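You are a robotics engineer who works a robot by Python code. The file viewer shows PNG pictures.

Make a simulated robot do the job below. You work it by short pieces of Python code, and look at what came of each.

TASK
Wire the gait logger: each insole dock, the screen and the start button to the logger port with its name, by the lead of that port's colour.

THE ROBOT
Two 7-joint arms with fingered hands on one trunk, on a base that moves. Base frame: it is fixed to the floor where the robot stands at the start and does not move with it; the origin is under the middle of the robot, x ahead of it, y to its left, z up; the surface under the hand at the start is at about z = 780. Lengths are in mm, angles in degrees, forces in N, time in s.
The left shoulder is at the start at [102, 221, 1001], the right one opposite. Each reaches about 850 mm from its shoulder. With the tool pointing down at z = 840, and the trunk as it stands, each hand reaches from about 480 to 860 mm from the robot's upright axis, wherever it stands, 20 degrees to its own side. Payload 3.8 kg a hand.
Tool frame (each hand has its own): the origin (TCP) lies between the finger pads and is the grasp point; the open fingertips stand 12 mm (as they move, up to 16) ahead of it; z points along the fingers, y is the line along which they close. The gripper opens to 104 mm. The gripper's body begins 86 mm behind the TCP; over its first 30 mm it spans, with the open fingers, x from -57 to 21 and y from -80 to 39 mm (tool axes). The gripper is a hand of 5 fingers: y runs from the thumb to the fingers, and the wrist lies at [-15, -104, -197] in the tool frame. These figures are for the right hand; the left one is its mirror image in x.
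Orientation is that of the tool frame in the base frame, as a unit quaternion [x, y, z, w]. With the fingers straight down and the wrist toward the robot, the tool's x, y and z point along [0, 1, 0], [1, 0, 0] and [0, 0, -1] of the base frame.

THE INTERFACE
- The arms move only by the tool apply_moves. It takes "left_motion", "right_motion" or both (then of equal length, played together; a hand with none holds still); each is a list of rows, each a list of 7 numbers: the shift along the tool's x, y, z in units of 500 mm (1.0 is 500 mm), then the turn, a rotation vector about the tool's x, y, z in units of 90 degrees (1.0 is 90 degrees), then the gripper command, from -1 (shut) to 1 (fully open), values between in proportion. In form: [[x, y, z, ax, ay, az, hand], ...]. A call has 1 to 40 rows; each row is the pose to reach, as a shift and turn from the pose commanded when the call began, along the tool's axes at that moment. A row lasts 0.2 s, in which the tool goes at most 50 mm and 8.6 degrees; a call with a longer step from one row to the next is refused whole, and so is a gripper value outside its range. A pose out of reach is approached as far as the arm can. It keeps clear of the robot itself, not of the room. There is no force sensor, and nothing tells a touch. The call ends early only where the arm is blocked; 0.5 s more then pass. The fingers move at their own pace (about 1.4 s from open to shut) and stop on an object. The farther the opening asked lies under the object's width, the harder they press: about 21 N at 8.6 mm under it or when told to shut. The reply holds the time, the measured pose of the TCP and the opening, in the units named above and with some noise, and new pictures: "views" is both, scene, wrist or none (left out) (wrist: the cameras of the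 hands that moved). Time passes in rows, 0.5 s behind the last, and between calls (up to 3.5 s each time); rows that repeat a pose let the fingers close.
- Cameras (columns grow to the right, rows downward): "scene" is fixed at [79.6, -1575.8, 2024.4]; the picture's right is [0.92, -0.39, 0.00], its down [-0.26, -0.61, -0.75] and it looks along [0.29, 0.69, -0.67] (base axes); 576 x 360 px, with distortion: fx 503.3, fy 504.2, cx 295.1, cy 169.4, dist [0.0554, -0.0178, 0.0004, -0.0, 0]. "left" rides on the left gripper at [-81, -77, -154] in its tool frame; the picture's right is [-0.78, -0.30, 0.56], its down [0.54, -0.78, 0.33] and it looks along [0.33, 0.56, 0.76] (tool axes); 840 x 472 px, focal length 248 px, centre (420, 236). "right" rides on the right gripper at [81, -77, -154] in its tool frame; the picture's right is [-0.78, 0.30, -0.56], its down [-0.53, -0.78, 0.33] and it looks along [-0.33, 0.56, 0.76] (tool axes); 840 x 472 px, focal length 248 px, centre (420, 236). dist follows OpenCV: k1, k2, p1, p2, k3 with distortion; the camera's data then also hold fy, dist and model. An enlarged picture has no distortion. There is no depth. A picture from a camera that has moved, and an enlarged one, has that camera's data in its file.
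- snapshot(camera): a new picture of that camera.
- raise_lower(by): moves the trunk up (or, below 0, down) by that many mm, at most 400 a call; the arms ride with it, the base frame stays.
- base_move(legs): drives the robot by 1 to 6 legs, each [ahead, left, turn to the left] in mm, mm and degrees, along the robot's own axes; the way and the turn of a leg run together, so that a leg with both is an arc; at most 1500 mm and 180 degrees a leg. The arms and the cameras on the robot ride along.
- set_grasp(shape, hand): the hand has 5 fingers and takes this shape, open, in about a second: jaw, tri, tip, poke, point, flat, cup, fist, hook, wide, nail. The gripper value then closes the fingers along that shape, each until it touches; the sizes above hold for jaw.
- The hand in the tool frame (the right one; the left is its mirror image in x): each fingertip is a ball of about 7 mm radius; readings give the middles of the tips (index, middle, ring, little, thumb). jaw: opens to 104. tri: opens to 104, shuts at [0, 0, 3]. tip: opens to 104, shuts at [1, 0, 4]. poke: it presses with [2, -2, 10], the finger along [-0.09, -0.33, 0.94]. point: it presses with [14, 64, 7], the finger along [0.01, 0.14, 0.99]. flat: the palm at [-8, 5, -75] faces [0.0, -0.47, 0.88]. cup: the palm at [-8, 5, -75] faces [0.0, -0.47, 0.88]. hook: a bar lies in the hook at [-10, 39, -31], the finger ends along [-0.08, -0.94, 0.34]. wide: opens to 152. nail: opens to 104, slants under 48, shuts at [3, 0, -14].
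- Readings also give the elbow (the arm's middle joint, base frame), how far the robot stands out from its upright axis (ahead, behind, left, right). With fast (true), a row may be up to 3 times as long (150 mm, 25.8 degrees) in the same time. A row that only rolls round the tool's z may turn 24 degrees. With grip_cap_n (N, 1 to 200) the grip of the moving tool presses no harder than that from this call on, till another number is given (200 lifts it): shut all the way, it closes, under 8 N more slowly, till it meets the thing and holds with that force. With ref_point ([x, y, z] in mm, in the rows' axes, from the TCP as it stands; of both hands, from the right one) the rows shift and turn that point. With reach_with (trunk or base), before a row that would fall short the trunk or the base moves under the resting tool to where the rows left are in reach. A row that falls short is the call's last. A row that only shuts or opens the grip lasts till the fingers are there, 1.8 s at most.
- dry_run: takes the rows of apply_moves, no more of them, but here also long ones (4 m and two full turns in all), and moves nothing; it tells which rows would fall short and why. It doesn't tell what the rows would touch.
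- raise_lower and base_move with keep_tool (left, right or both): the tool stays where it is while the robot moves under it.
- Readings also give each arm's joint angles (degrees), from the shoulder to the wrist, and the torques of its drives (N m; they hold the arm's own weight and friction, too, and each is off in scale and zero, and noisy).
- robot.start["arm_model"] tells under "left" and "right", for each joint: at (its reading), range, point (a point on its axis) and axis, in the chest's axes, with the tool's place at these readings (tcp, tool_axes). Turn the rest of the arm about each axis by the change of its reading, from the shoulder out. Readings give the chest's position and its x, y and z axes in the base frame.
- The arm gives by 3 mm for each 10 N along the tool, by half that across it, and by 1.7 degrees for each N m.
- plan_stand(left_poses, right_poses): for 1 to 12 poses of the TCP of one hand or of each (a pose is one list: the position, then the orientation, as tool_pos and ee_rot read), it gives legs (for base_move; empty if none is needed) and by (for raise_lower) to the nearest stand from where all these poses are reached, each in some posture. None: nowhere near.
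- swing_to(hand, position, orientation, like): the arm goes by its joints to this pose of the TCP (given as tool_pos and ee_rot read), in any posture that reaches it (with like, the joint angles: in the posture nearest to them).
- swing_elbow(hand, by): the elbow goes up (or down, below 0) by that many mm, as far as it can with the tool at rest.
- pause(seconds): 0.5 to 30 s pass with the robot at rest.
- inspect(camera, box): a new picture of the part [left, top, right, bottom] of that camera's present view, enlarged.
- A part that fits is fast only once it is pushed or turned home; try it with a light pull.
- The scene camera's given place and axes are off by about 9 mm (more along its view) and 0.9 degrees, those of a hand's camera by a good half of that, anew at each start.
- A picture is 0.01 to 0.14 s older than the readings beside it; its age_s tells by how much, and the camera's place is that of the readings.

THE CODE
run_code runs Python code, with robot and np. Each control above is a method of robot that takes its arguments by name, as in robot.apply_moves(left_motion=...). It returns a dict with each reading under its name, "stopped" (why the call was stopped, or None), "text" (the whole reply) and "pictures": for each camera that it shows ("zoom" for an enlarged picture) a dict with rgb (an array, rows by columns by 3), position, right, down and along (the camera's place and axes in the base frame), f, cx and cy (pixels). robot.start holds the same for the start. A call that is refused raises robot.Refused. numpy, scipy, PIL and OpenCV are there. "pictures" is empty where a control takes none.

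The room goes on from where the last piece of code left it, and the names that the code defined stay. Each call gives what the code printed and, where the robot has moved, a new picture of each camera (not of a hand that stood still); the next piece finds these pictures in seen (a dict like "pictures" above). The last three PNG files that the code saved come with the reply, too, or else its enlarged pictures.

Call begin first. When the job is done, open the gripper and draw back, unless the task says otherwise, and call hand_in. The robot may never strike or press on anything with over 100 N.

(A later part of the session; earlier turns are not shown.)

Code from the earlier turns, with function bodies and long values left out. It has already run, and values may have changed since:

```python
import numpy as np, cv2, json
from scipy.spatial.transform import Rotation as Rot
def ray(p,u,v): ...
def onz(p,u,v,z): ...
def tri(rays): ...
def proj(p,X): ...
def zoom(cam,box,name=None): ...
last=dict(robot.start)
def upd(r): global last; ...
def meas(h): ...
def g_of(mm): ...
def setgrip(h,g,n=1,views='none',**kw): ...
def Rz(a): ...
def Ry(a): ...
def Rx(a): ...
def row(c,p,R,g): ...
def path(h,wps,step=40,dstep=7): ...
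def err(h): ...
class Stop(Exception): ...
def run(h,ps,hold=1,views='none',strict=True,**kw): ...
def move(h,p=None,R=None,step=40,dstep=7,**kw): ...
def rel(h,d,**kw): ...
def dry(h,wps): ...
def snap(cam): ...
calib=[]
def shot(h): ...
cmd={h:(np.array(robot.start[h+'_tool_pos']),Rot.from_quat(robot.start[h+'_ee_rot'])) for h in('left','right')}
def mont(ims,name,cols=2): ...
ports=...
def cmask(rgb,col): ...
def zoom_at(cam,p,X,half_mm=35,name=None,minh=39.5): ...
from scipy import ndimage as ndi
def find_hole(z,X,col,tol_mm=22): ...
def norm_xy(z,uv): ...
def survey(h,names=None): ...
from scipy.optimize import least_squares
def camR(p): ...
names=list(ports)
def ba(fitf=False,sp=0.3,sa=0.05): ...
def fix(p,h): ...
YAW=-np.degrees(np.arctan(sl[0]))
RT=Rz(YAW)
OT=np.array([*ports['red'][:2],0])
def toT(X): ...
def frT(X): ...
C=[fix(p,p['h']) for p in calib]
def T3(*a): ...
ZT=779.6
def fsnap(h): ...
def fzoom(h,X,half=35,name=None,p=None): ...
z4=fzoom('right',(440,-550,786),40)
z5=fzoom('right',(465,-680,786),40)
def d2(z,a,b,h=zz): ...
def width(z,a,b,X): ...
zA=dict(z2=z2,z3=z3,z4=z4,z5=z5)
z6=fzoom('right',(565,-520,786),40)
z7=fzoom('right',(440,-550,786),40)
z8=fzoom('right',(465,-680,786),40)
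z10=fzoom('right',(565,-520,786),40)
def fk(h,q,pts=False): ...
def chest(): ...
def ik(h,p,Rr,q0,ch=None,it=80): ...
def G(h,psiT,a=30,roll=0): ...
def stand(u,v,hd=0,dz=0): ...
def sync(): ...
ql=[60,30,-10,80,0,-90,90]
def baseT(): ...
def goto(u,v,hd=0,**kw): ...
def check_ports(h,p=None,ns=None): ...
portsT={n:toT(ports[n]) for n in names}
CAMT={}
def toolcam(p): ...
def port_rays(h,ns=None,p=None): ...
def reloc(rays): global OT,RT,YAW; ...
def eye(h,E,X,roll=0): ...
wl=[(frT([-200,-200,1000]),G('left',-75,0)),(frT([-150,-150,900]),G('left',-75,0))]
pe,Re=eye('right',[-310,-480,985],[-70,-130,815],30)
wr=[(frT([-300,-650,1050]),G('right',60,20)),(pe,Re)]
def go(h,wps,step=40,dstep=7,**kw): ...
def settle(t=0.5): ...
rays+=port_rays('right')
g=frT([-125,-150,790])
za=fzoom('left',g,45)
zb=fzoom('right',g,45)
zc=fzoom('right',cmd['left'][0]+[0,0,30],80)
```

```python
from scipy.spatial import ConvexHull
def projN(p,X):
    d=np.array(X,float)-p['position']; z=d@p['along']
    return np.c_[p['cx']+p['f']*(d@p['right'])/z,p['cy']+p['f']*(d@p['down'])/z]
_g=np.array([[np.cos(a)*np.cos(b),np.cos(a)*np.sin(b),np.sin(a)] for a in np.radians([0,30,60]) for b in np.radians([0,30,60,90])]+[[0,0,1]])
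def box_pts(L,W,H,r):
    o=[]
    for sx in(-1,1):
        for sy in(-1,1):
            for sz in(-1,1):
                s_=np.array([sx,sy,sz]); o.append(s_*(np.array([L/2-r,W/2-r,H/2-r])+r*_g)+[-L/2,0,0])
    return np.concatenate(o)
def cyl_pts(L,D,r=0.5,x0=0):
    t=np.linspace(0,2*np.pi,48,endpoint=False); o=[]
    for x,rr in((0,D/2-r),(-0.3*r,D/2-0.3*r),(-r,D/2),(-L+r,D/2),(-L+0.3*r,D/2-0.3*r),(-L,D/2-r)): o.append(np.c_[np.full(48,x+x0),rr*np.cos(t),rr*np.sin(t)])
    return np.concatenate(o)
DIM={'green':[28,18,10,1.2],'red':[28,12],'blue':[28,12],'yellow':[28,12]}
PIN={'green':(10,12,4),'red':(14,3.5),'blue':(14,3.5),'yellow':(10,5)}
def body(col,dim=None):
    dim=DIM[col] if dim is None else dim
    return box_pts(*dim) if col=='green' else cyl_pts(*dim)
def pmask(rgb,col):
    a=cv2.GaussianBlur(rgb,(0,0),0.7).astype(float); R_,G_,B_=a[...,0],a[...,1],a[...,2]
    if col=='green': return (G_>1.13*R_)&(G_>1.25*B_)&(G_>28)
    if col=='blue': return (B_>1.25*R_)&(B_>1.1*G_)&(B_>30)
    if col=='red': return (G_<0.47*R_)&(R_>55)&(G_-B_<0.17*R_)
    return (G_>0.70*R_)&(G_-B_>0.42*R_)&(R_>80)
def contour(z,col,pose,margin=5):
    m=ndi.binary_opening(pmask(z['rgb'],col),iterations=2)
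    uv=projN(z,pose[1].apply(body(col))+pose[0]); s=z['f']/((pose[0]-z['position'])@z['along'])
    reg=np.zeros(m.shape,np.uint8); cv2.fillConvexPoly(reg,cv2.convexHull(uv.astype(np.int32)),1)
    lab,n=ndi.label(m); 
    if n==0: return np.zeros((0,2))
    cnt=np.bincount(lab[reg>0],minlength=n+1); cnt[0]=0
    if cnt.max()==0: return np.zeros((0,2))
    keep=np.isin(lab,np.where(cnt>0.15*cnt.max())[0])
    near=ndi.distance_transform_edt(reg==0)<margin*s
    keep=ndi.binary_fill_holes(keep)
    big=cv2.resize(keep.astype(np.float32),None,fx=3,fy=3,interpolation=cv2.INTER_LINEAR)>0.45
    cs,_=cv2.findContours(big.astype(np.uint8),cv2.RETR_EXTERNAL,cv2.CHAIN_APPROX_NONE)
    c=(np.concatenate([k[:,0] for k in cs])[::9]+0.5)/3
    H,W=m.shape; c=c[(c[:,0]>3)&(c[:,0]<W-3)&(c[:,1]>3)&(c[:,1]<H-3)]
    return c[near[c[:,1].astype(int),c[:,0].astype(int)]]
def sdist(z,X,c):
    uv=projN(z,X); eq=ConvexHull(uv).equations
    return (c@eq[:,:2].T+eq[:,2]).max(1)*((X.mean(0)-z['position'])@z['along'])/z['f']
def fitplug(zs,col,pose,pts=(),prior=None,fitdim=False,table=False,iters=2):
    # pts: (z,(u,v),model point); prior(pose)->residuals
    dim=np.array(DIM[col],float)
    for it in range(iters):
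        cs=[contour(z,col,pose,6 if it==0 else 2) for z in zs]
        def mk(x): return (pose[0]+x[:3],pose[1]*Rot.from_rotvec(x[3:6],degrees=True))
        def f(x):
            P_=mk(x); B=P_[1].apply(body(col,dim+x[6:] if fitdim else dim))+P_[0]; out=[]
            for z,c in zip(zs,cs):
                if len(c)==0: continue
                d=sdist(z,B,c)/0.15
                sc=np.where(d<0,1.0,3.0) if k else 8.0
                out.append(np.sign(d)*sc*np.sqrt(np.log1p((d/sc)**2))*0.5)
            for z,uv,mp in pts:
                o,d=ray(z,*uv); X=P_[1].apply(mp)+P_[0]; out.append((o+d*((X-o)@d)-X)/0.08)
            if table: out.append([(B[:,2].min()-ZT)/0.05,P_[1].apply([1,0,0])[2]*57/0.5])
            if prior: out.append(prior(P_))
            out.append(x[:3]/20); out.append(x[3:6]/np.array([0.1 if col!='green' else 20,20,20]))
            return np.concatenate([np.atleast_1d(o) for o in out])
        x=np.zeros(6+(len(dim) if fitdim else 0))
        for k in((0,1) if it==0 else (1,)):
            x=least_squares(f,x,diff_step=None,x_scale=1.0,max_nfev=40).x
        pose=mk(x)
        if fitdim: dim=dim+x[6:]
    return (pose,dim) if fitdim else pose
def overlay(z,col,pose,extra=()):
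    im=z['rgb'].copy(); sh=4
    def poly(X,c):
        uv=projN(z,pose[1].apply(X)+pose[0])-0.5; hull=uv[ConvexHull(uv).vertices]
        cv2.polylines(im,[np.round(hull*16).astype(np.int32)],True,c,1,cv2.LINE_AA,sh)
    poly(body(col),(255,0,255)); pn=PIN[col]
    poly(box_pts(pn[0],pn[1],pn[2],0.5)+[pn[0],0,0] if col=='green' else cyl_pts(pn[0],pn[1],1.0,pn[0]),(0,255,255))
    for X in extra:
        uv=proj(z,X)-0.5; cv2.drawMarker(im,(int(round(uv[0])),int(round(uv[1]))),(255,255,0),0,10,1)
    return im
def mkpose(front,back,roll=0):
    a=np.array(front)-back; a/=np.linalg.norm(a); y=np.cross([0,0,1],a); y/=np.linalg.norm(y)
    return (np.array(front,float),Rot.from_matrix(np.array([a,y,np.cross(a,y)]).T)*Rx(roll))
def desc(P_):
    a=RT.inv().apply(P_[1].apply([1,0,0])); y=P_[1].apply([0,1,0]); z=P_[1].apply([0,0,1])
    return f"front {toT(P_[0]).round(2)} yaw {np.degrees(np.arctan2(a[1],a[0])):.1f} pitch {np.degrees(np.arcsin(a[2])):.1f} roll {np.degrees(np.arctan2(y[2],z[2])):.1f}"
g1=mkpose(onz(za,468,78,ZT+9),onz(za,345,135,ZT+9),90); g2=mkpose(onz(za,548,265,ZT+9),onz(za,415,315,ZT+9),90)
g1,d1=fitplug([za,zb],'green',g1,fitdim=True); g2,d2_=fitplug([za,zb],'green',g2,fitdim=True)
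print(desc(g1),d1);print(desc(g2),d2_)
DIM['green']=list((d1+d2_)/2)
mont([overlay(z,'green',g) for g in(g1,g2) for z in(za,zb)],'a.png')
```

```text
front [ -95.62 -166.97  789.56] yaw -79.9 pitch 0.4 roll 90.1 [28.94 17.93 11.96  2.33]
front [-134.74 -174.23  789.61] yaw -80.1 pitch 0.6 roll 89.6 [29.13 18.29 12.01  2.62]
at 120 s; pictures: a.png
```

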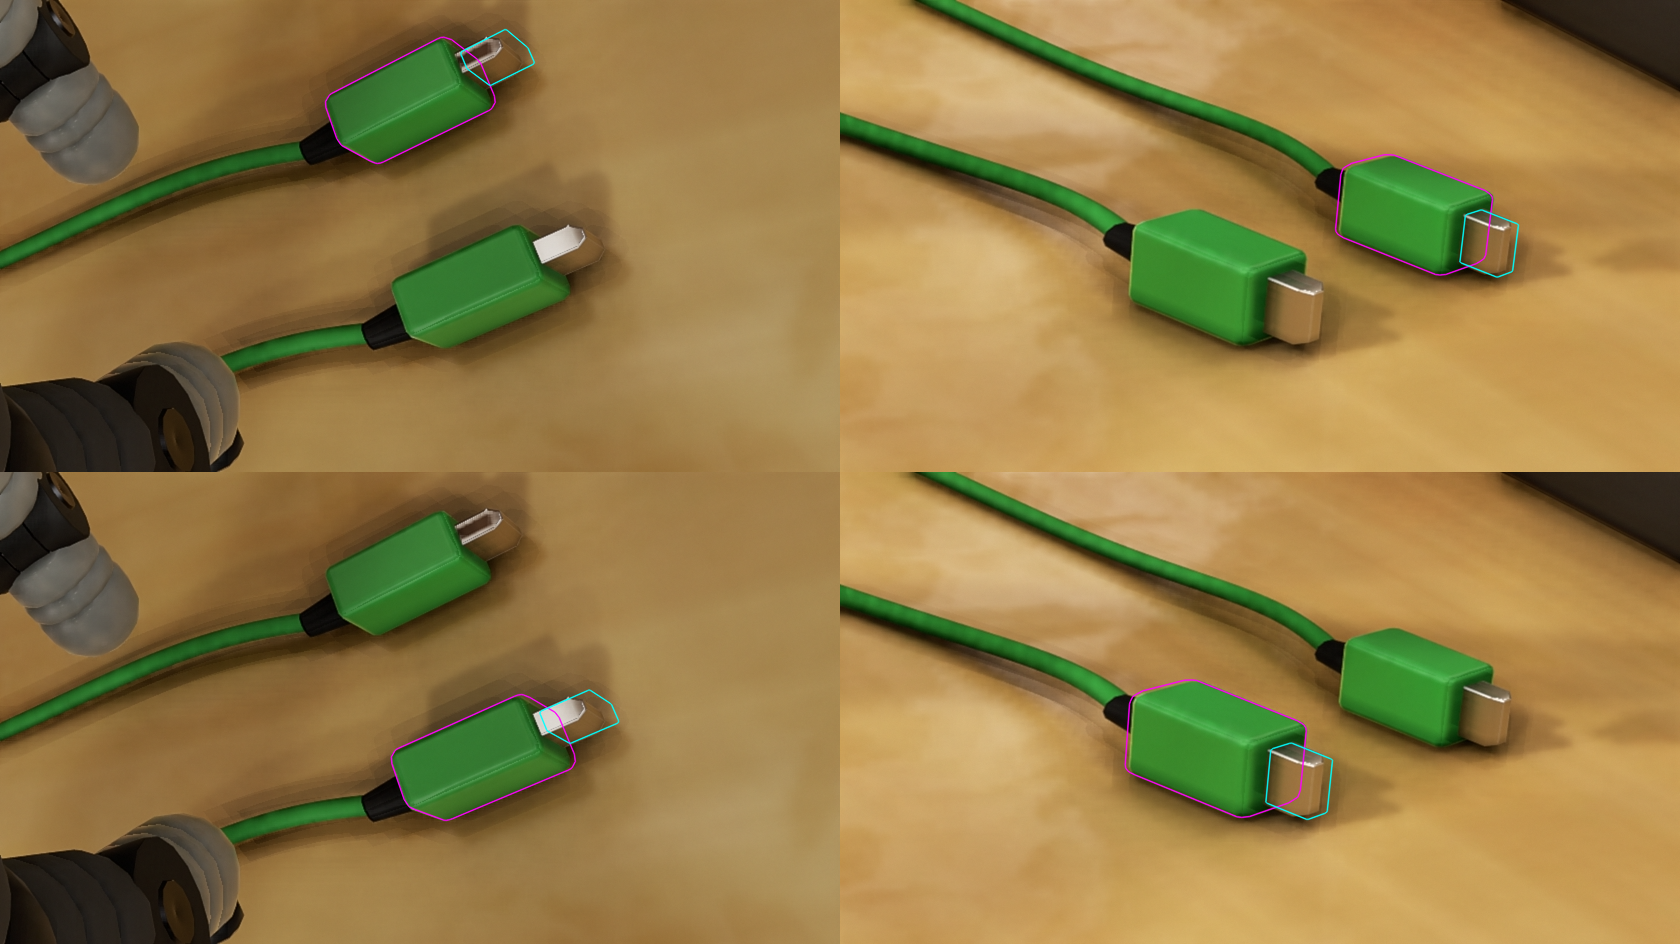

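```python
DIM['green']=[28,17,11,1.5]
for g in (g1,g2):
    P_,d=fitplug([zA['z3'],z6,z10],'green',g,fitdim=True,iters=3); print(desc(P_),P_[0],d)
mont([overlay(z,'green',P_) for z in(zA['z3'],z6,z10)],'a.png')
rd=mkpose(onz(z5,378,99,786),onz(z5,466,188,786))
P_,d=fitplug([zA['z5'],z8],'red',rd,fitdim=True,iters=3); print(desc(P_),P_[0],d); ims=[overlay(z,'red',P_) for z in(zA['z5'],z8)]
yl=mkpose(onz(z4,490,134,786),onz(z4,340,70,786))
P_,d=fitplug([zA['z4'],z7],'yellow',yl,fitdim=True,iters=3); print(desc(P_),P_[0],d); ims+=[overlay(z,'yellow',P_) for z in(zA['z4'],z7)]
mont(ims,'b.png')
```

```text
front [ -94.89 -166.4   789.27] yaw -79.7 pitch 0.1 roll 93.4 [ 578.62 -526.13  789.74] [29.51 18.68 12.57  2.17]
front [-133.82 -173.49  788.61] yaw -79.5 pitch -0.5 roll 90.4 [ 539.1  -527.99  789.09] [29.51 19.23 12.06  2.25]
front [-167.9  -310.83  784.03] yaw 83.3 pitch 0.9 roll -0.0 [ 487.09 -659.6   784.5 ] [29.34 11.39]
front [-209.33 -207.92  783.93] yaw -81.1 pitch 0.2 roll 0.0 [ 459.69 -552.1   784.4 ] [29.69 12.39]
at 120 s; pictures: a.png, b.png
```

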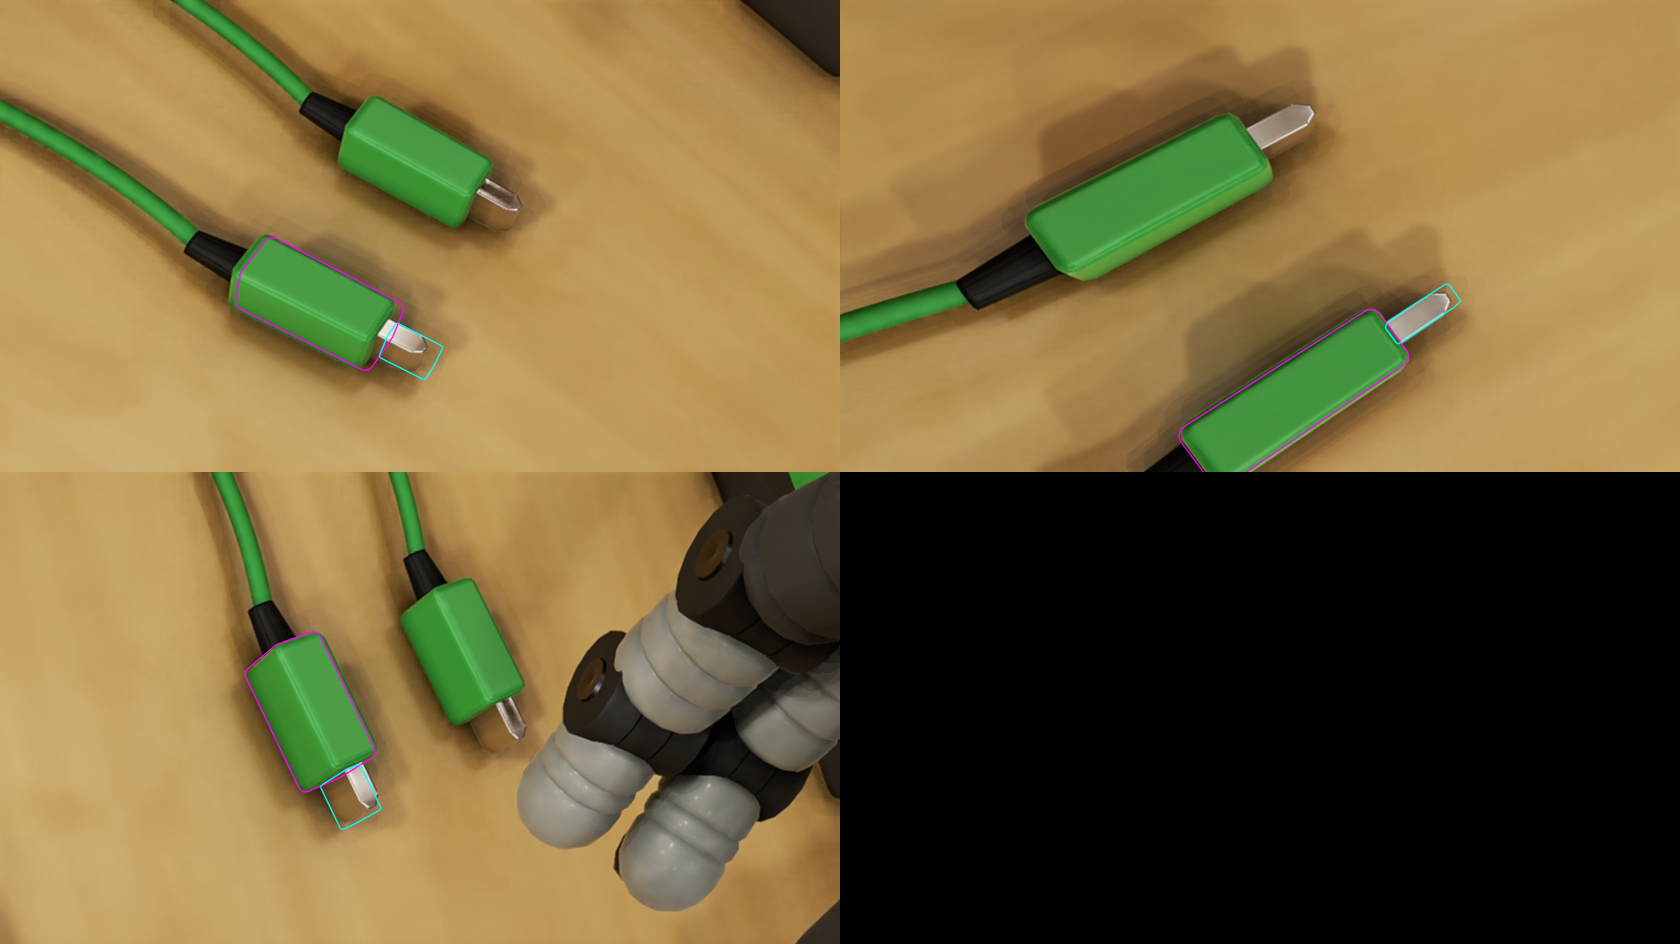

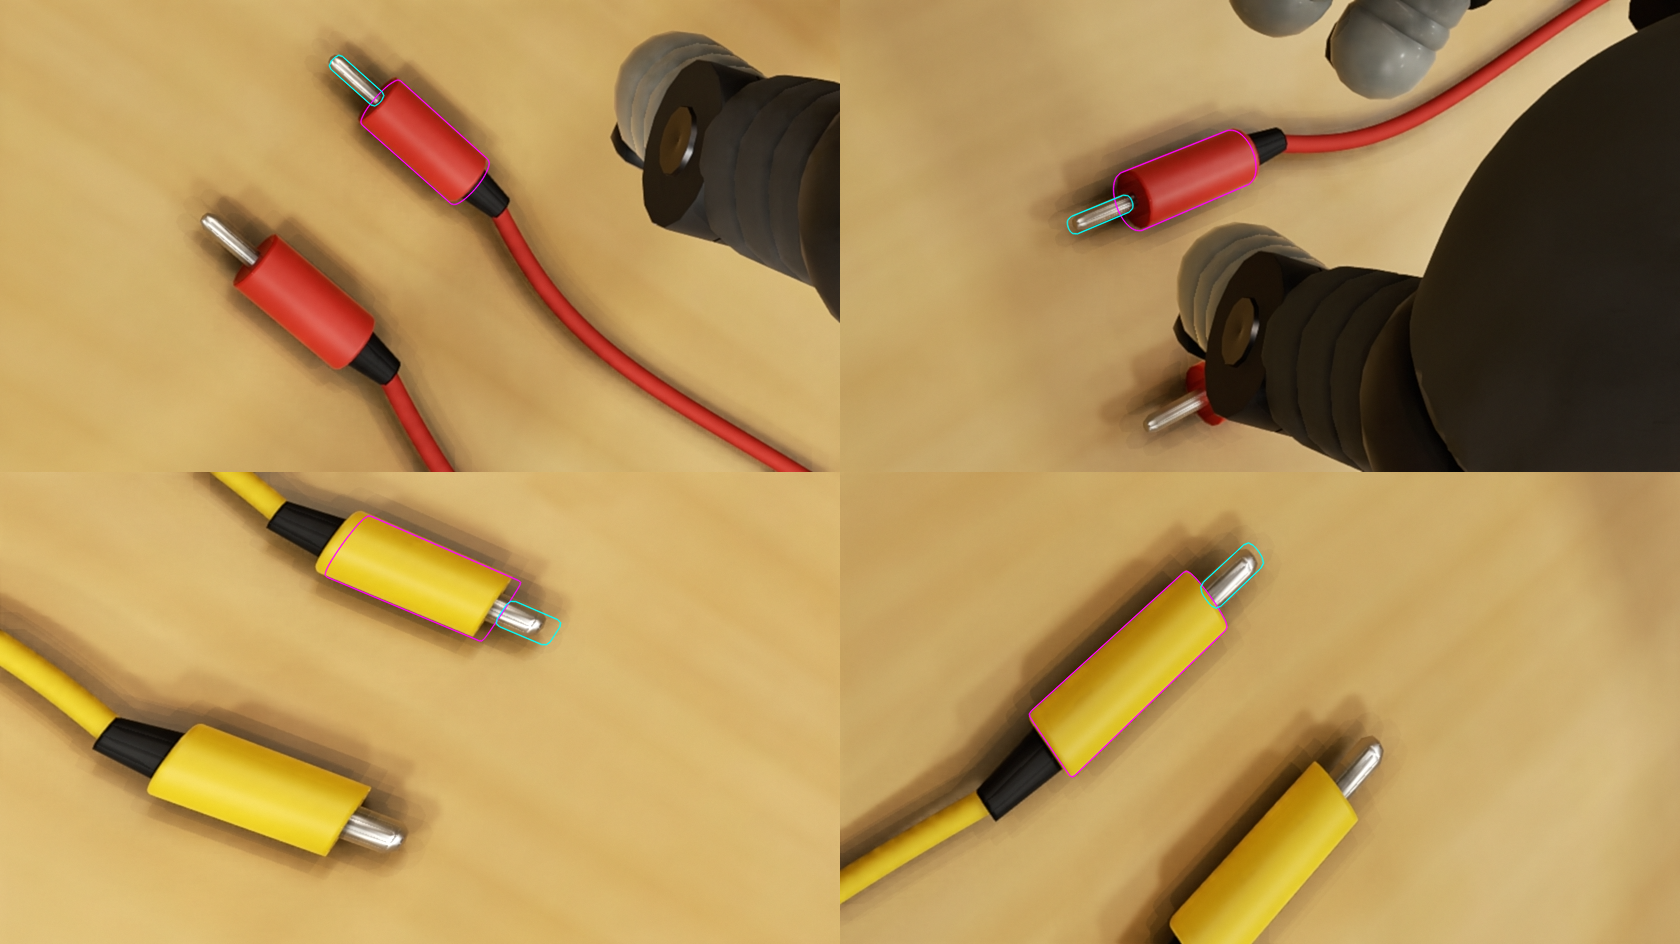

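```python
DIM['green']=[28,17.2,11.2,1.6]; PIN['green']=(9,12,4); PIN['yellow']=(9.5,4.5)
ZT=779.8+OT[2]
PC=np.array([0,0,3.6])
def best(h):
    p=fsnap(h); pc,Rc=toolcam(p); pm,Rm=meas(h)
    return (pc+pm)/2,Rot.concatenate([Rc,Rm]).mean()
def precise(h,p,Rr,n=2,tol=0.5,**kw):
    for i in range(n+1):
        if i==0: go(h,[(p,Rr)],**kw)
        else: move(h,p,Rr,step=10,**{k:v for k,v in kw.items() if k not in('step','dstep')})
        settle(); b=best(h); e=b[0]-p; ea=(b[1]*Rr.inv()).as_rotvec(degrees=True)
        if np.linalg.norm(e)<tol and np.linalg.norm(ea)<0.3: break
        if i<n: cmd[h]=b
    print('precise',h,i,RT.inv().apply(e),ea); return b
def yawT(P_):
    a=RT.inv().apply(P_[1].apply([1,0,0])); return np.degrees(np.arctan2(a[1],a[0]))
Rg=G('left',yawT(g2),0); yv=Rg.apply([0,1,0]); print(RT.inv().apply(yv))
c2=g2[0]+g2[1].apply([-15,0,0]); c2[2]=ZT+15.5
setgrip('left',g_of(40),n=2)
tgt=c2-yv*11-Rg.apply(PC)
precise('left',tgt+[0,0,25],Rg); precise('left',tgt,Rg,step=10)
def look(X,half=45,name='a.png',hs=('left','right')):
    zs=[fzoom(h,X,half) for h in hs]; zs=[z for z in zs if z is not None]
    if name: mont(zs,name)
    return zs
print(last['left_fingertips'])
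zs=look(c2)
```

```text
[0.99 0.17 0.  ]
precise left 2 [ 0.08 -0.22 -1.01] [-0.52 -0.16  0.06]
precise left 2 [-0.31  0.65  0.46] [0.09 0.17 0.05]
[[0.3, 26.6, 4.4], [9.5, -3.9, -46.7], [24.9, -7.6, -54.7], [36.3, -8.3, -61.1], [-0.9, -27.0, 3.3]]
at 128 s; pictures: scene, left, a.png
```

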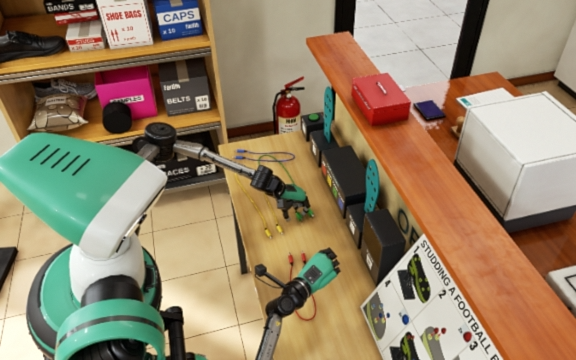

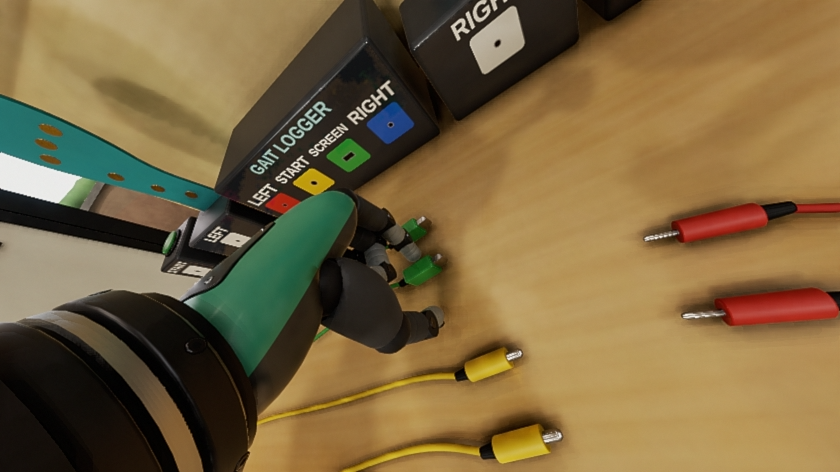

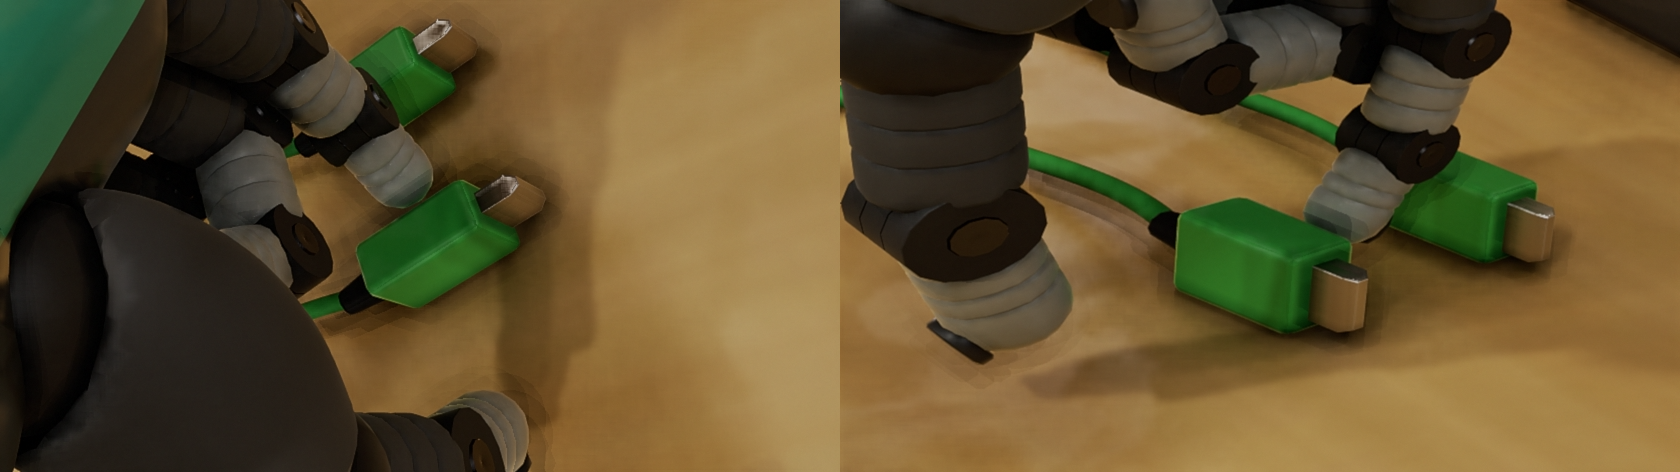

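```python
rel('left',-yv*10,step=2); settle(); zs=look(c2-yv*6,name=None)
rel('left',-yv*8,step=2); settle(); zs+=look(c2-yv*10,name=None)
mont(zs,'a.png')
```

```text
at 131 s; pictures: scene, left, a.png
```

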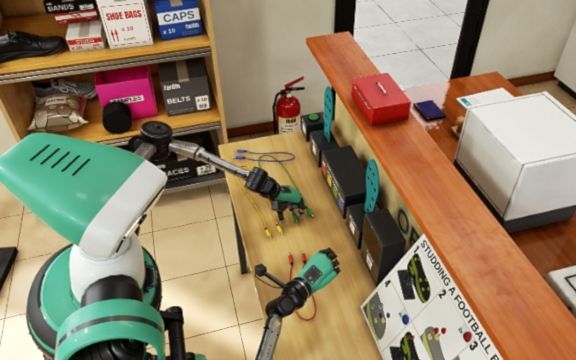

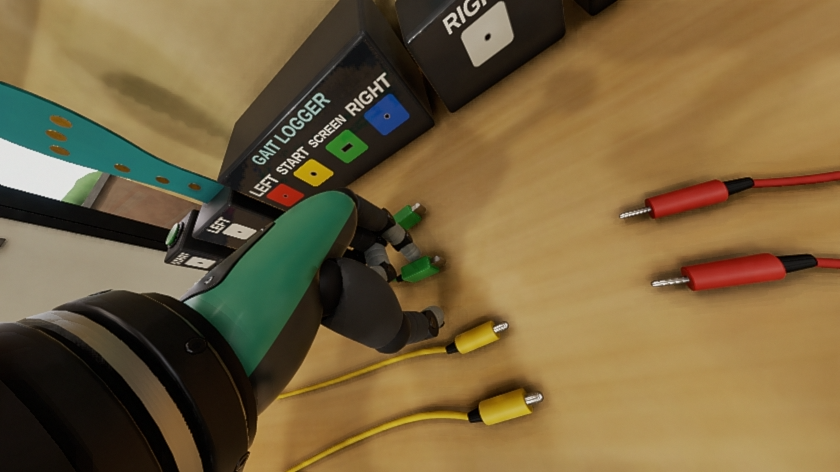

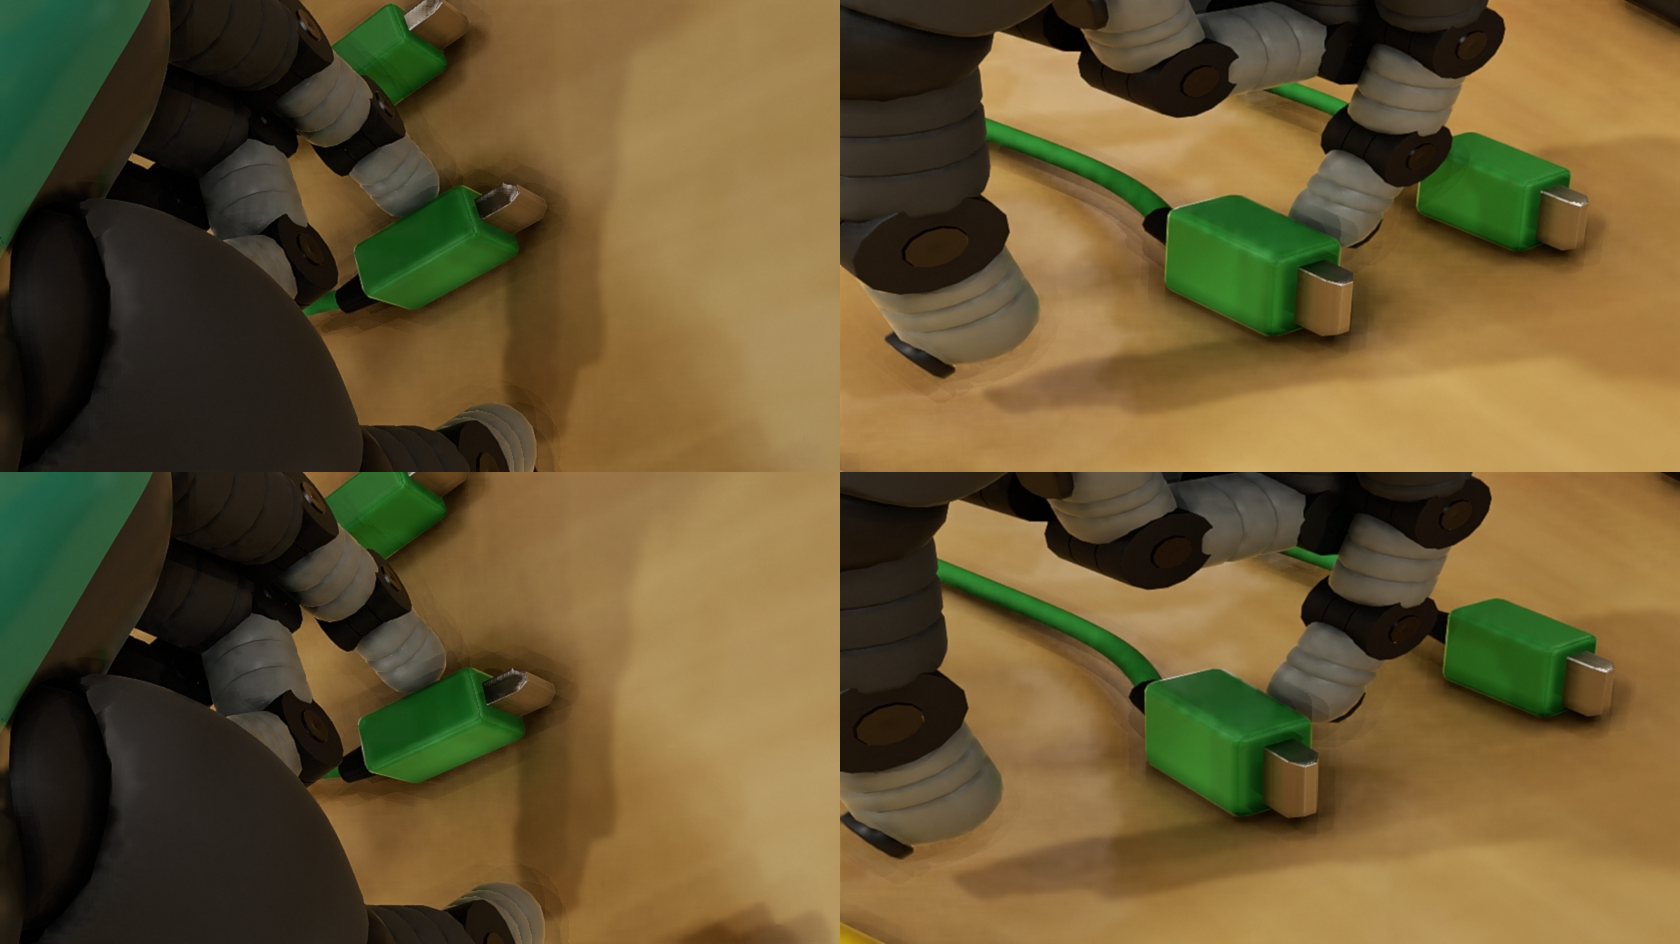

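```python
p0,R_=cmd['left']; up=np.array([0,0,1.])
run('left',path('left',[(p0-yv*2+up*0.5,None),(p0-yv*6+up*4,None),(p0-yv*10+up*6,None),(p0-yv*15+up*6.5,None)],step=2)); settle()
zs=look(c2-yv*25)
```

```text
at 134 s; pictures: scene, left, a.png
```

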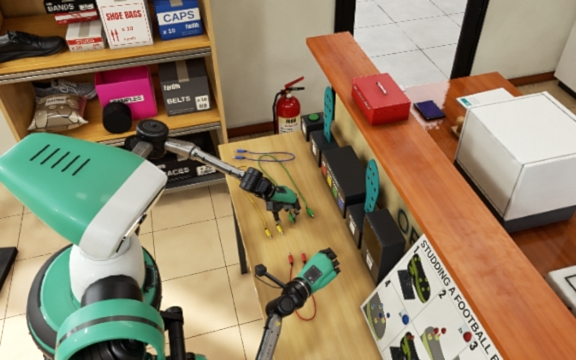

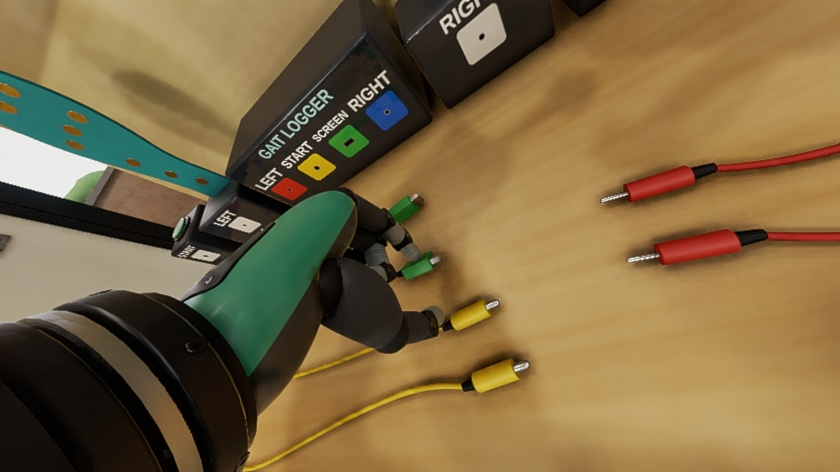

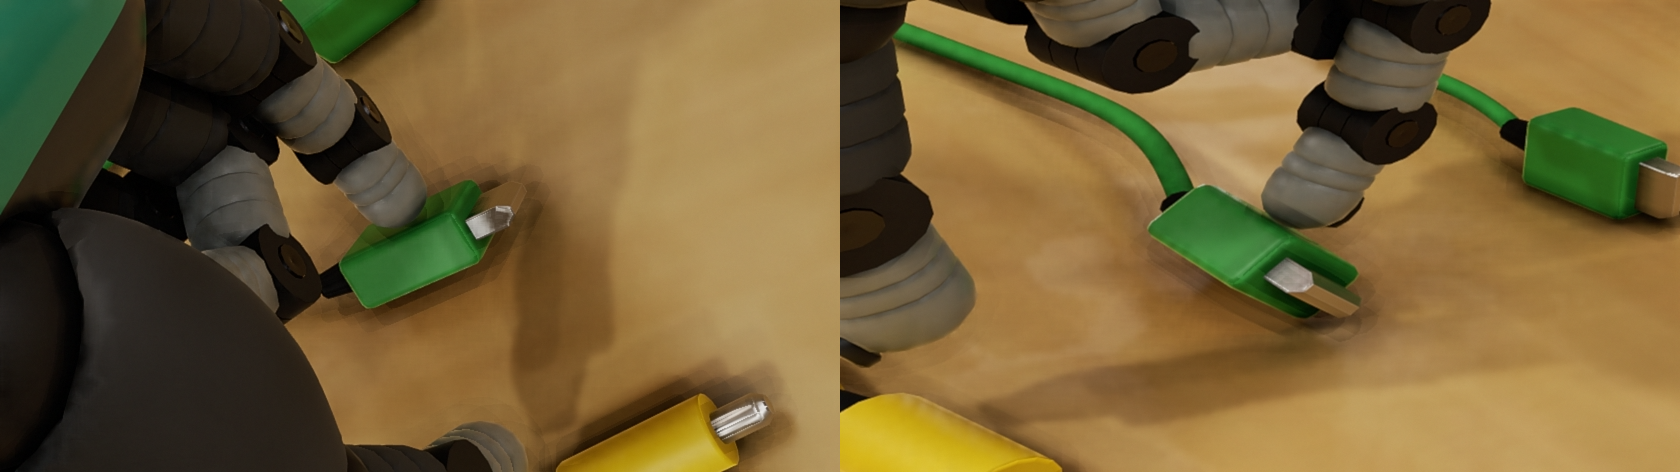

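```python
p0,R_=cmd['left']
run('left',path('left',[(p0-yv*3-up*1.5,None),(p0-yv*5-up*4,None)],step=1.5)); settle()
zs=look(c2-yv*28,name=None)
rel('left',up*25,step=5); settle(1)
zs+=look(c2-yv*28,name=None); mont(zs,'a.png')
```

```text
at 139 s; pictures: scene, left, a.png
```

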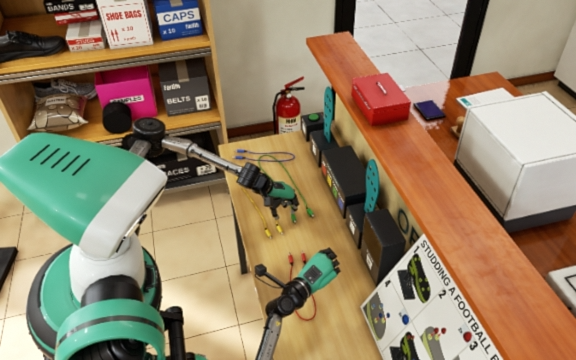

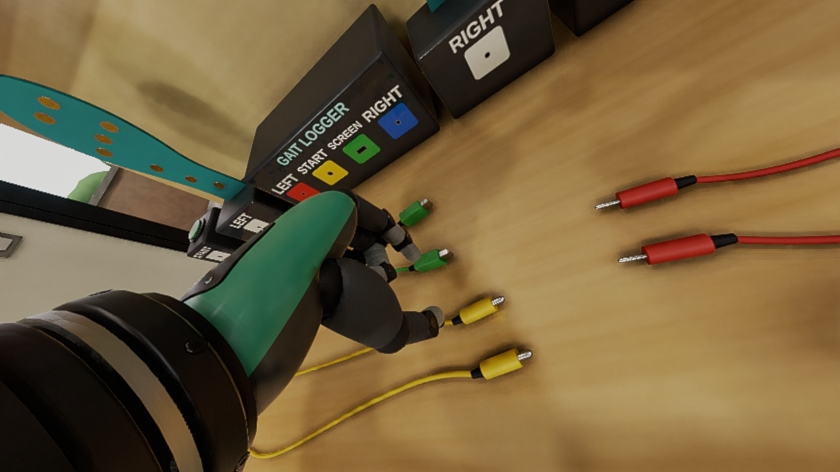

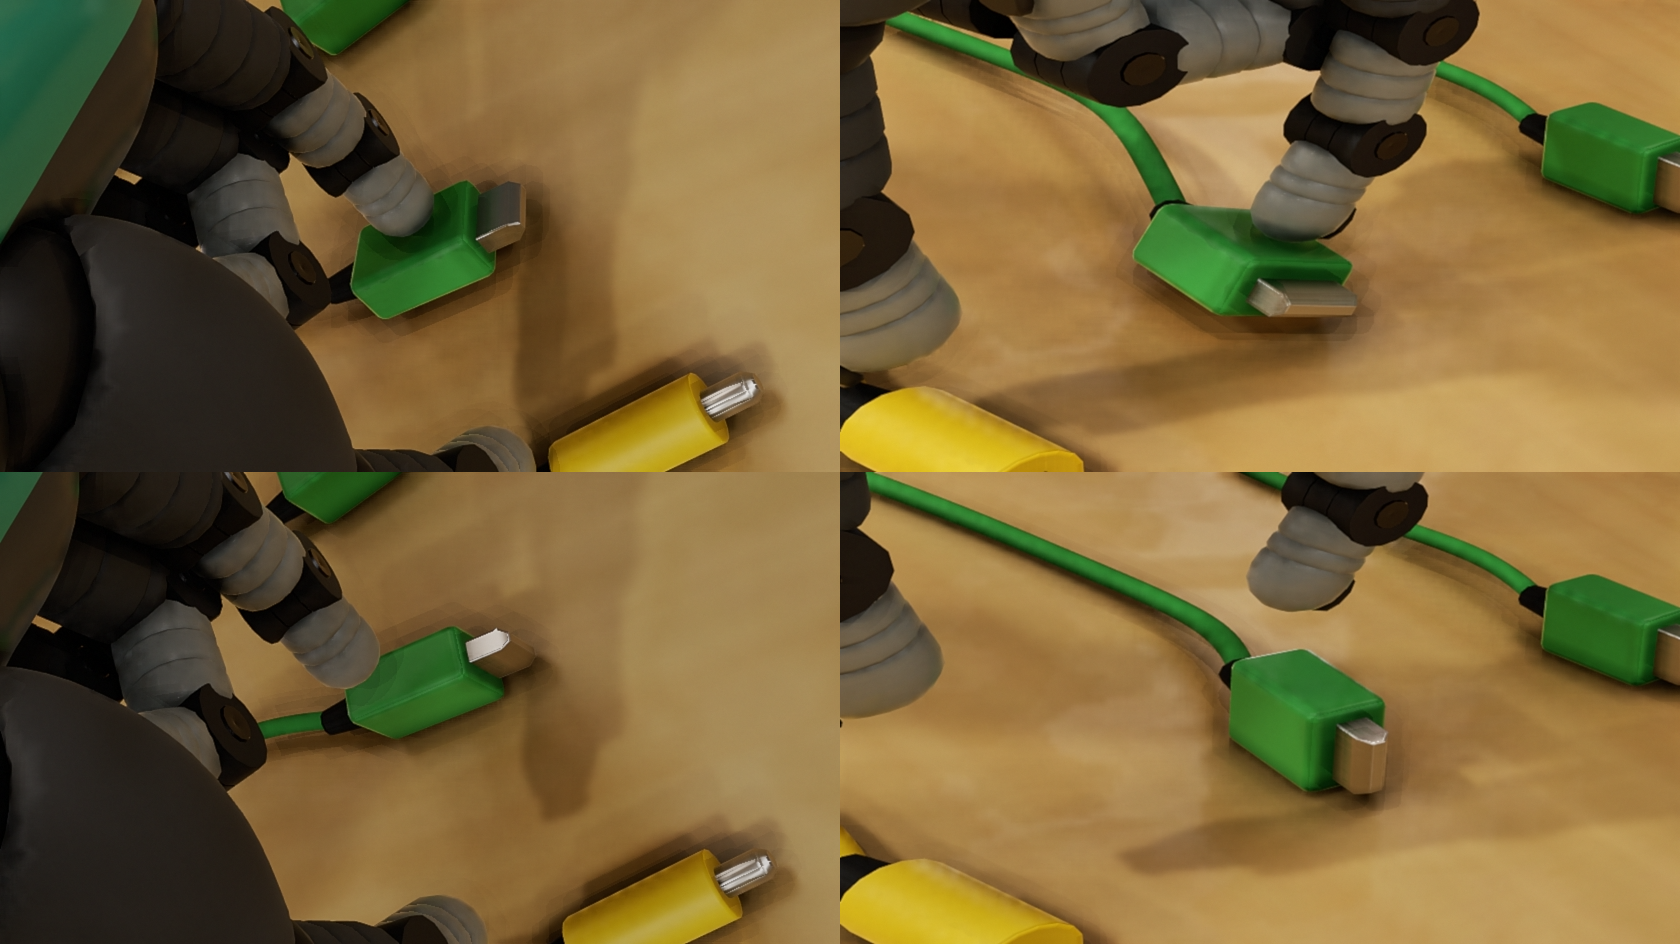

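```python
def hand_for(h,P_,back,a,flip=False,ysign=None):
    # tool pose that pinches plug pose P_ at `back` mm behind its front face, pinch axis = plug y
    ax=P_[1].apply([1,0,0]); y=P_[1].apply([0,1,0])*(ysign or 1)
    sg=1 if h=='right' else -1; a=np.radians(a)
    n=np.cross(ax,y)*sg   # tool z at zero tilt
    z=np.sin(a)*ax+np.cos(a)*n; x=np.cross(y,z)
    Rr=Rot.from_matrix(np.array([x,y,z]).T)
    return P_[0]-back*ax-Rr.apply(PC),Rr
def report(h,p_,R_,q0=None,ch=None):
    q,e_,mg,el=ik(h,p_,R_,q0 or last[h+'_joint angles'],ch); sg=1 if h=='right' else -1
    print(h,'tcp',toT(p_).round(),'wrist',toT(p_+R_.apply([-15*sg,-104,-197])).round(),'cam',toT(p_+R_.apply([81*sg,-77,-154])).round(),'q',q.round(),round(e_,1),round(mg),'elbow',toT(el).round())
report('right',frT([-97,-161,786]),G('right',100,35))
for v in(-170,-250):
  for th in (55,70):
    print(v,th)
    report('right',frT([-150,v-7,900]),G('right',100,35,-th)); report('left',frT([-150,v+7,900]),G('left',-80,30,th-90))
    report('right',frT([-150,v-7,900]),G('right',100,35,90-th)); report('left',frT([-150,v+7,900]),G('left',-80,30,th))
```

```text
right tcp [ -97. -161.  786.] wrist [-178. -302.  939.] cam [-169. -196.  959.] q [ 79. -23. -61.   2.  62. -25.  31.] 211.1 0 elbow [-405. -560. 1043.]
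-170 55
right tcp [-150. -177.  900.] wrist [-310. -332.  902.] cam [-329. -231.  936.] q [ 51.  -8. -69.  69. -64. -29. 116.] 0.0 15 elbow [-459. -627.  912.]
left tcp [-150. -163.  900.] wrist [-161.  -52. 1093.] cam [-115. -150. 1087.] q [ 80.  61. -65.  74.  99. -80.  39.] 0.0 35 elbow [-488.  -14. 1075.]
right tcp [-150. -177.  900.] wrist [-126. -300. 1085.] cam [-111. -192. 1086.] q [ 94. -23. -63.   3.  80. -68.  45.] 100.8 0 elbow [-391. -570. 1087.]
left tcp [-150. -163.  900.] wrist [-360.  -87.  908.] cam [-335. -189.  937.] q [ 34.  85. -60. 112. -81. -39. 172.] 0.9 0 elbow [-614.   35. 1080.]
-170 70
right tcp [-150. -177.  900.] wrist [-305. -331.  855.] cam [-332. -231.  887.] q [ 47. -12. -66.  58.  69.  32. -32.] 0.0 11 elbow [-476. -609.  904.]
left tcp [-150. -163.  900.] wrist [-211.  -60. 1089.] cam [-164. -158. 1090.] q [ 70.  69. -57.  90.  93. -66.  40.] 0.0 49 elbow [-532.   10. 1071.]
right tcp [-150. -177.  900.] wrist [-173. -308. 1079.] cam [-159. -201. 1089.] q [ 91. -23. -78.  26.  81. -56.  55.] 38.2 0 elbow [-397. -557. 1088.]
left tcp [-150. -163.  900.] wrist [-355.  -86.  858.] cam [-338. -189.  887.] q [ 43.  79. -73. 104. -94. -56. 172.] 13.1 0 elbow [-595.   27. 1053.]
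-250 55
right tcp [-150. -257.  900.] wrist [-310. -412.  902.] cam [-329. -311.  936.] q [ 37.   1. -55.  86. -57. -19.  97.] 0.0 24 elbow [-503. -678.  869.]
left tcp [-150. -243.  900.] wrist [-161. -132. 1093.] cam [-115. -230. 1087.] q [ 80.  57. -67.  83.  95. -77.  51.] 0.0 38 elbow [-472.  -26. 1070.]
right tcp [-150. -257.  900.] wrist [-126. -380. 1085.] cam [-111. -272. 1086.] q [ 91. -17. -73.  28.  88. -71.  51.] 0.0 6 elbow [-384. -585. 1087.]
left tcp [-150. -243.  900.] wrist [-360. -167.  908.] cam [-335. -269.  937.] q [  4.  63. -22. 118. -69. -26. 140.] 0.0 26 elbow [-636.    1.  975.]
-250 70
right tcp [-150. -257.  900.] wrist [-305. -411.  855.] cam [-332. -311.  887.] q [ 27.  -8. -42.  77.  19.  15.  -3.] 0.0 15 elbow [-548. -634.  854.]
left tcp [-150. -243.  900.] wrist [-211. -140. 1089.] cam [-164. -238. 1090.] q [ 73.  64. -61.  97.  85. -65.  54.] 0.0 47 elbow [-509.   -3. 1065.]
right tcp [-150. -257.  900.] wrist [-173. -388. 1079.] cam [-159. -281. 1089.] q [ 86.  -3. -76.  58.  74. -60.  65.] 0.0 20 elbow [-370. -652. 1060.]
left tcp [-150. -243.  900.] wrist [-355. -166.  858.] cam [-338. -269.  887.] q [ 34.  70. -62. 110. -89. -52. 158.] 0.0 14 elbow [-586.   12. 1013.]
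at 139 s; pictures: none, as the robot has not moved
```

```python
for u,v in((-700,-250),(-700,-180)):
    ch=stand(u,v); print(u,v)
    report('right',frT([-97,-161,786]),G('right',100,35),ch=ch)
    report('right',frT([-160,-168,786]),G('right',112,35),ch=ch)
    for th in (60,):
        report('right',frT([-160,-177,900]),G('right',90,35,-th),ch=ch); report('left',frT([-160,-163,900]),G('left',-90,30,th-90),ch=ch)
    report('left',frT([-20,-116,828]),G('left',0,30),ql,ch=ch)
print('screen')
for u,v,hd in((-700,-600,0),(-700,-600,15),(-700,-700,0),(-700,-700,12)):
    ch=stand(u,v,hd); report('left',frT([-20,-421,828]),G('left',0,30),ql,ch=ch)
```

```text
-700 -250
right tcp [ -97. -161.  786.] wrist [-178. -302.  939.] cam [-169. -196.  959.] q [ 62.  19. -66.  76.  50. -41.  54.] 0.0 42 elbow [-407. -539.  955.]
right tcp [-160. -168.  786.] wrist [-209. -323.  939.] cam [-223. -217.  959.] q [ 60.  26. -68.  87.  61. -42.  42.] 0.0 49 elbow [-422. -575.  953.]
right tcp [-160. -177.  900.] wrist [-344. -302.  886.] cam [-348. -199.  920.] q [ 13.   9. -36. 108. -62. -11.  86.] 0.0 32 elbow [-601. -501.  830.]
left tcp [-160. -163.  900.] wrist [-169.  -52. 1093.] cam [-140. -156. 1089.] q [ 83.  45. -71.  92.  88. -73.  61.] 0.0 42 elbow [-421.  157. 1061.]
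left tcp [ -20. -116.  828.] wrist [-131. -220.  991.] cam [ -27. -193. 1002.] q [ 54.  -7. -26.  64. -33. -97. 118.] 0.0 16 elbow [-422.  -78.  929.]
-700 -180
right tcp [ -97. -161.  786.] wrist [-178. -302.  939.] cam [-169. -196.  959.] q [ 61.  29. -65.  82.  58. -40.  47.] 0.0 52 elbow [-424. -521.  961.]
right tcp [-160. -168.  786.] wrist [-209. -323.  939.] cam [-223. -217.  959.] q [ 59.  37. -66.  92.  70. -40.  34.] 0.0 52 elbow [-443. -555.  965.]
right tcp [-160. -177.  900.] wrist [-344. -302.  886.] cam [-348. -199.  920.] q [  8.  16. -28. 114. -45.  -5.  75.] 0.0 30 elbow [-623. -471.  835.]
left tcp [-160. -163.  900.] wrist [-169.  -52. 1093.] cam [-140. -156. 1089.] q [ 84.  36. -73.  90.  84. -72.  68.] 0.0 43 elbow [-393.  187. 1059.]
left tcp [ -20. -116.  828.] wrist [-131. -220.  991.] cam [ -27. -193. 1002.] q [ 62. -11. -38.  51. -23. -99. 129.] 0.0 12 elbow [-401.  -33.  965.]
screen
left tcp [ -20. -421.  828.] wrist [-131. -525.  991.] cam [ -27. -498. 1002.] q [ 50.  -5. -20.  69. -35. -94. 112.] 0.0 18 elbow [-432. -413.  915.]
left tcp [ -20. -421.  828.] wrist [-131. -525.  991.] cam [ -27. -498. 1002.] q [ 73. -12. -57.  41.  -2. -88. 129.] 0.0 11 elbow [-429. -386. 1004.]
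left tcp [ -20. -421.  828.] wrist [-131. -525.  991.] cam [ -27. -498. 1002.] q [ 46.   1.  -9.  76. -34. -88. 102.] 0.0 24 elbow [-445. -478.  900.]
left tcp [ -20. -421.  828.] wrist [-131. -525.  991.] cam [ -27. -498. 1002.] q [ 60.  -1. -34.  57. -18. -86. 114.] 0.0 22 elbow [-448. -441.  953.]
at 139 s; pictures: none, as the robot has not moved
```

```python
go('left',[(frT([-190,-160,960]),G('left',-80,10))])
goto(-700,-250); settle()
rays=port_rays('left')+port_rays('right')
pr_=frT([-97,-185,860]); Rr_=G('right',100,35)
report('right',pr_,Rr_)
go('right',[(frT([-150,-230,900]),None),(pr_,Rr_)]); settle(); rays+=port_rays('right')
reloc(rays); ZT=779.8+OT[2]
zs=look(g1[0]+g1[1].apply([-10,0,0]),40,name=None)
g1=fitplug(zs,'green',g1); print(desc(g1))
mont([overlay(z,'green',g1) for z in zs],'a.png')
```

```text
base None (array([-700.65, -254.73]), np.float64(-0.4746501217999475))
right tcp [ -97. -185.  860.] wrist [-178. -326. 1013.] cam [-169. -220. 1033.] q [ 68.  24. -65.  84.  56. -48.  55.] 0.0 47 elbow [-400. -568.  986.]
reloc [ 0.69  0.58 -0.85  0.01] 17 res [0.19 0.22 0.19 0.06 0.05 0.14 0.32 0.24 0.07 0.04 0.05 0.42 0.32 0.25
 0.3  0.34 0.43]
front [ -95.24 -165.95  788.45] yaw -79.7 pitch -0.4 roll 87.1
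at 145 s; pictures: scene, right, left, a.png
```

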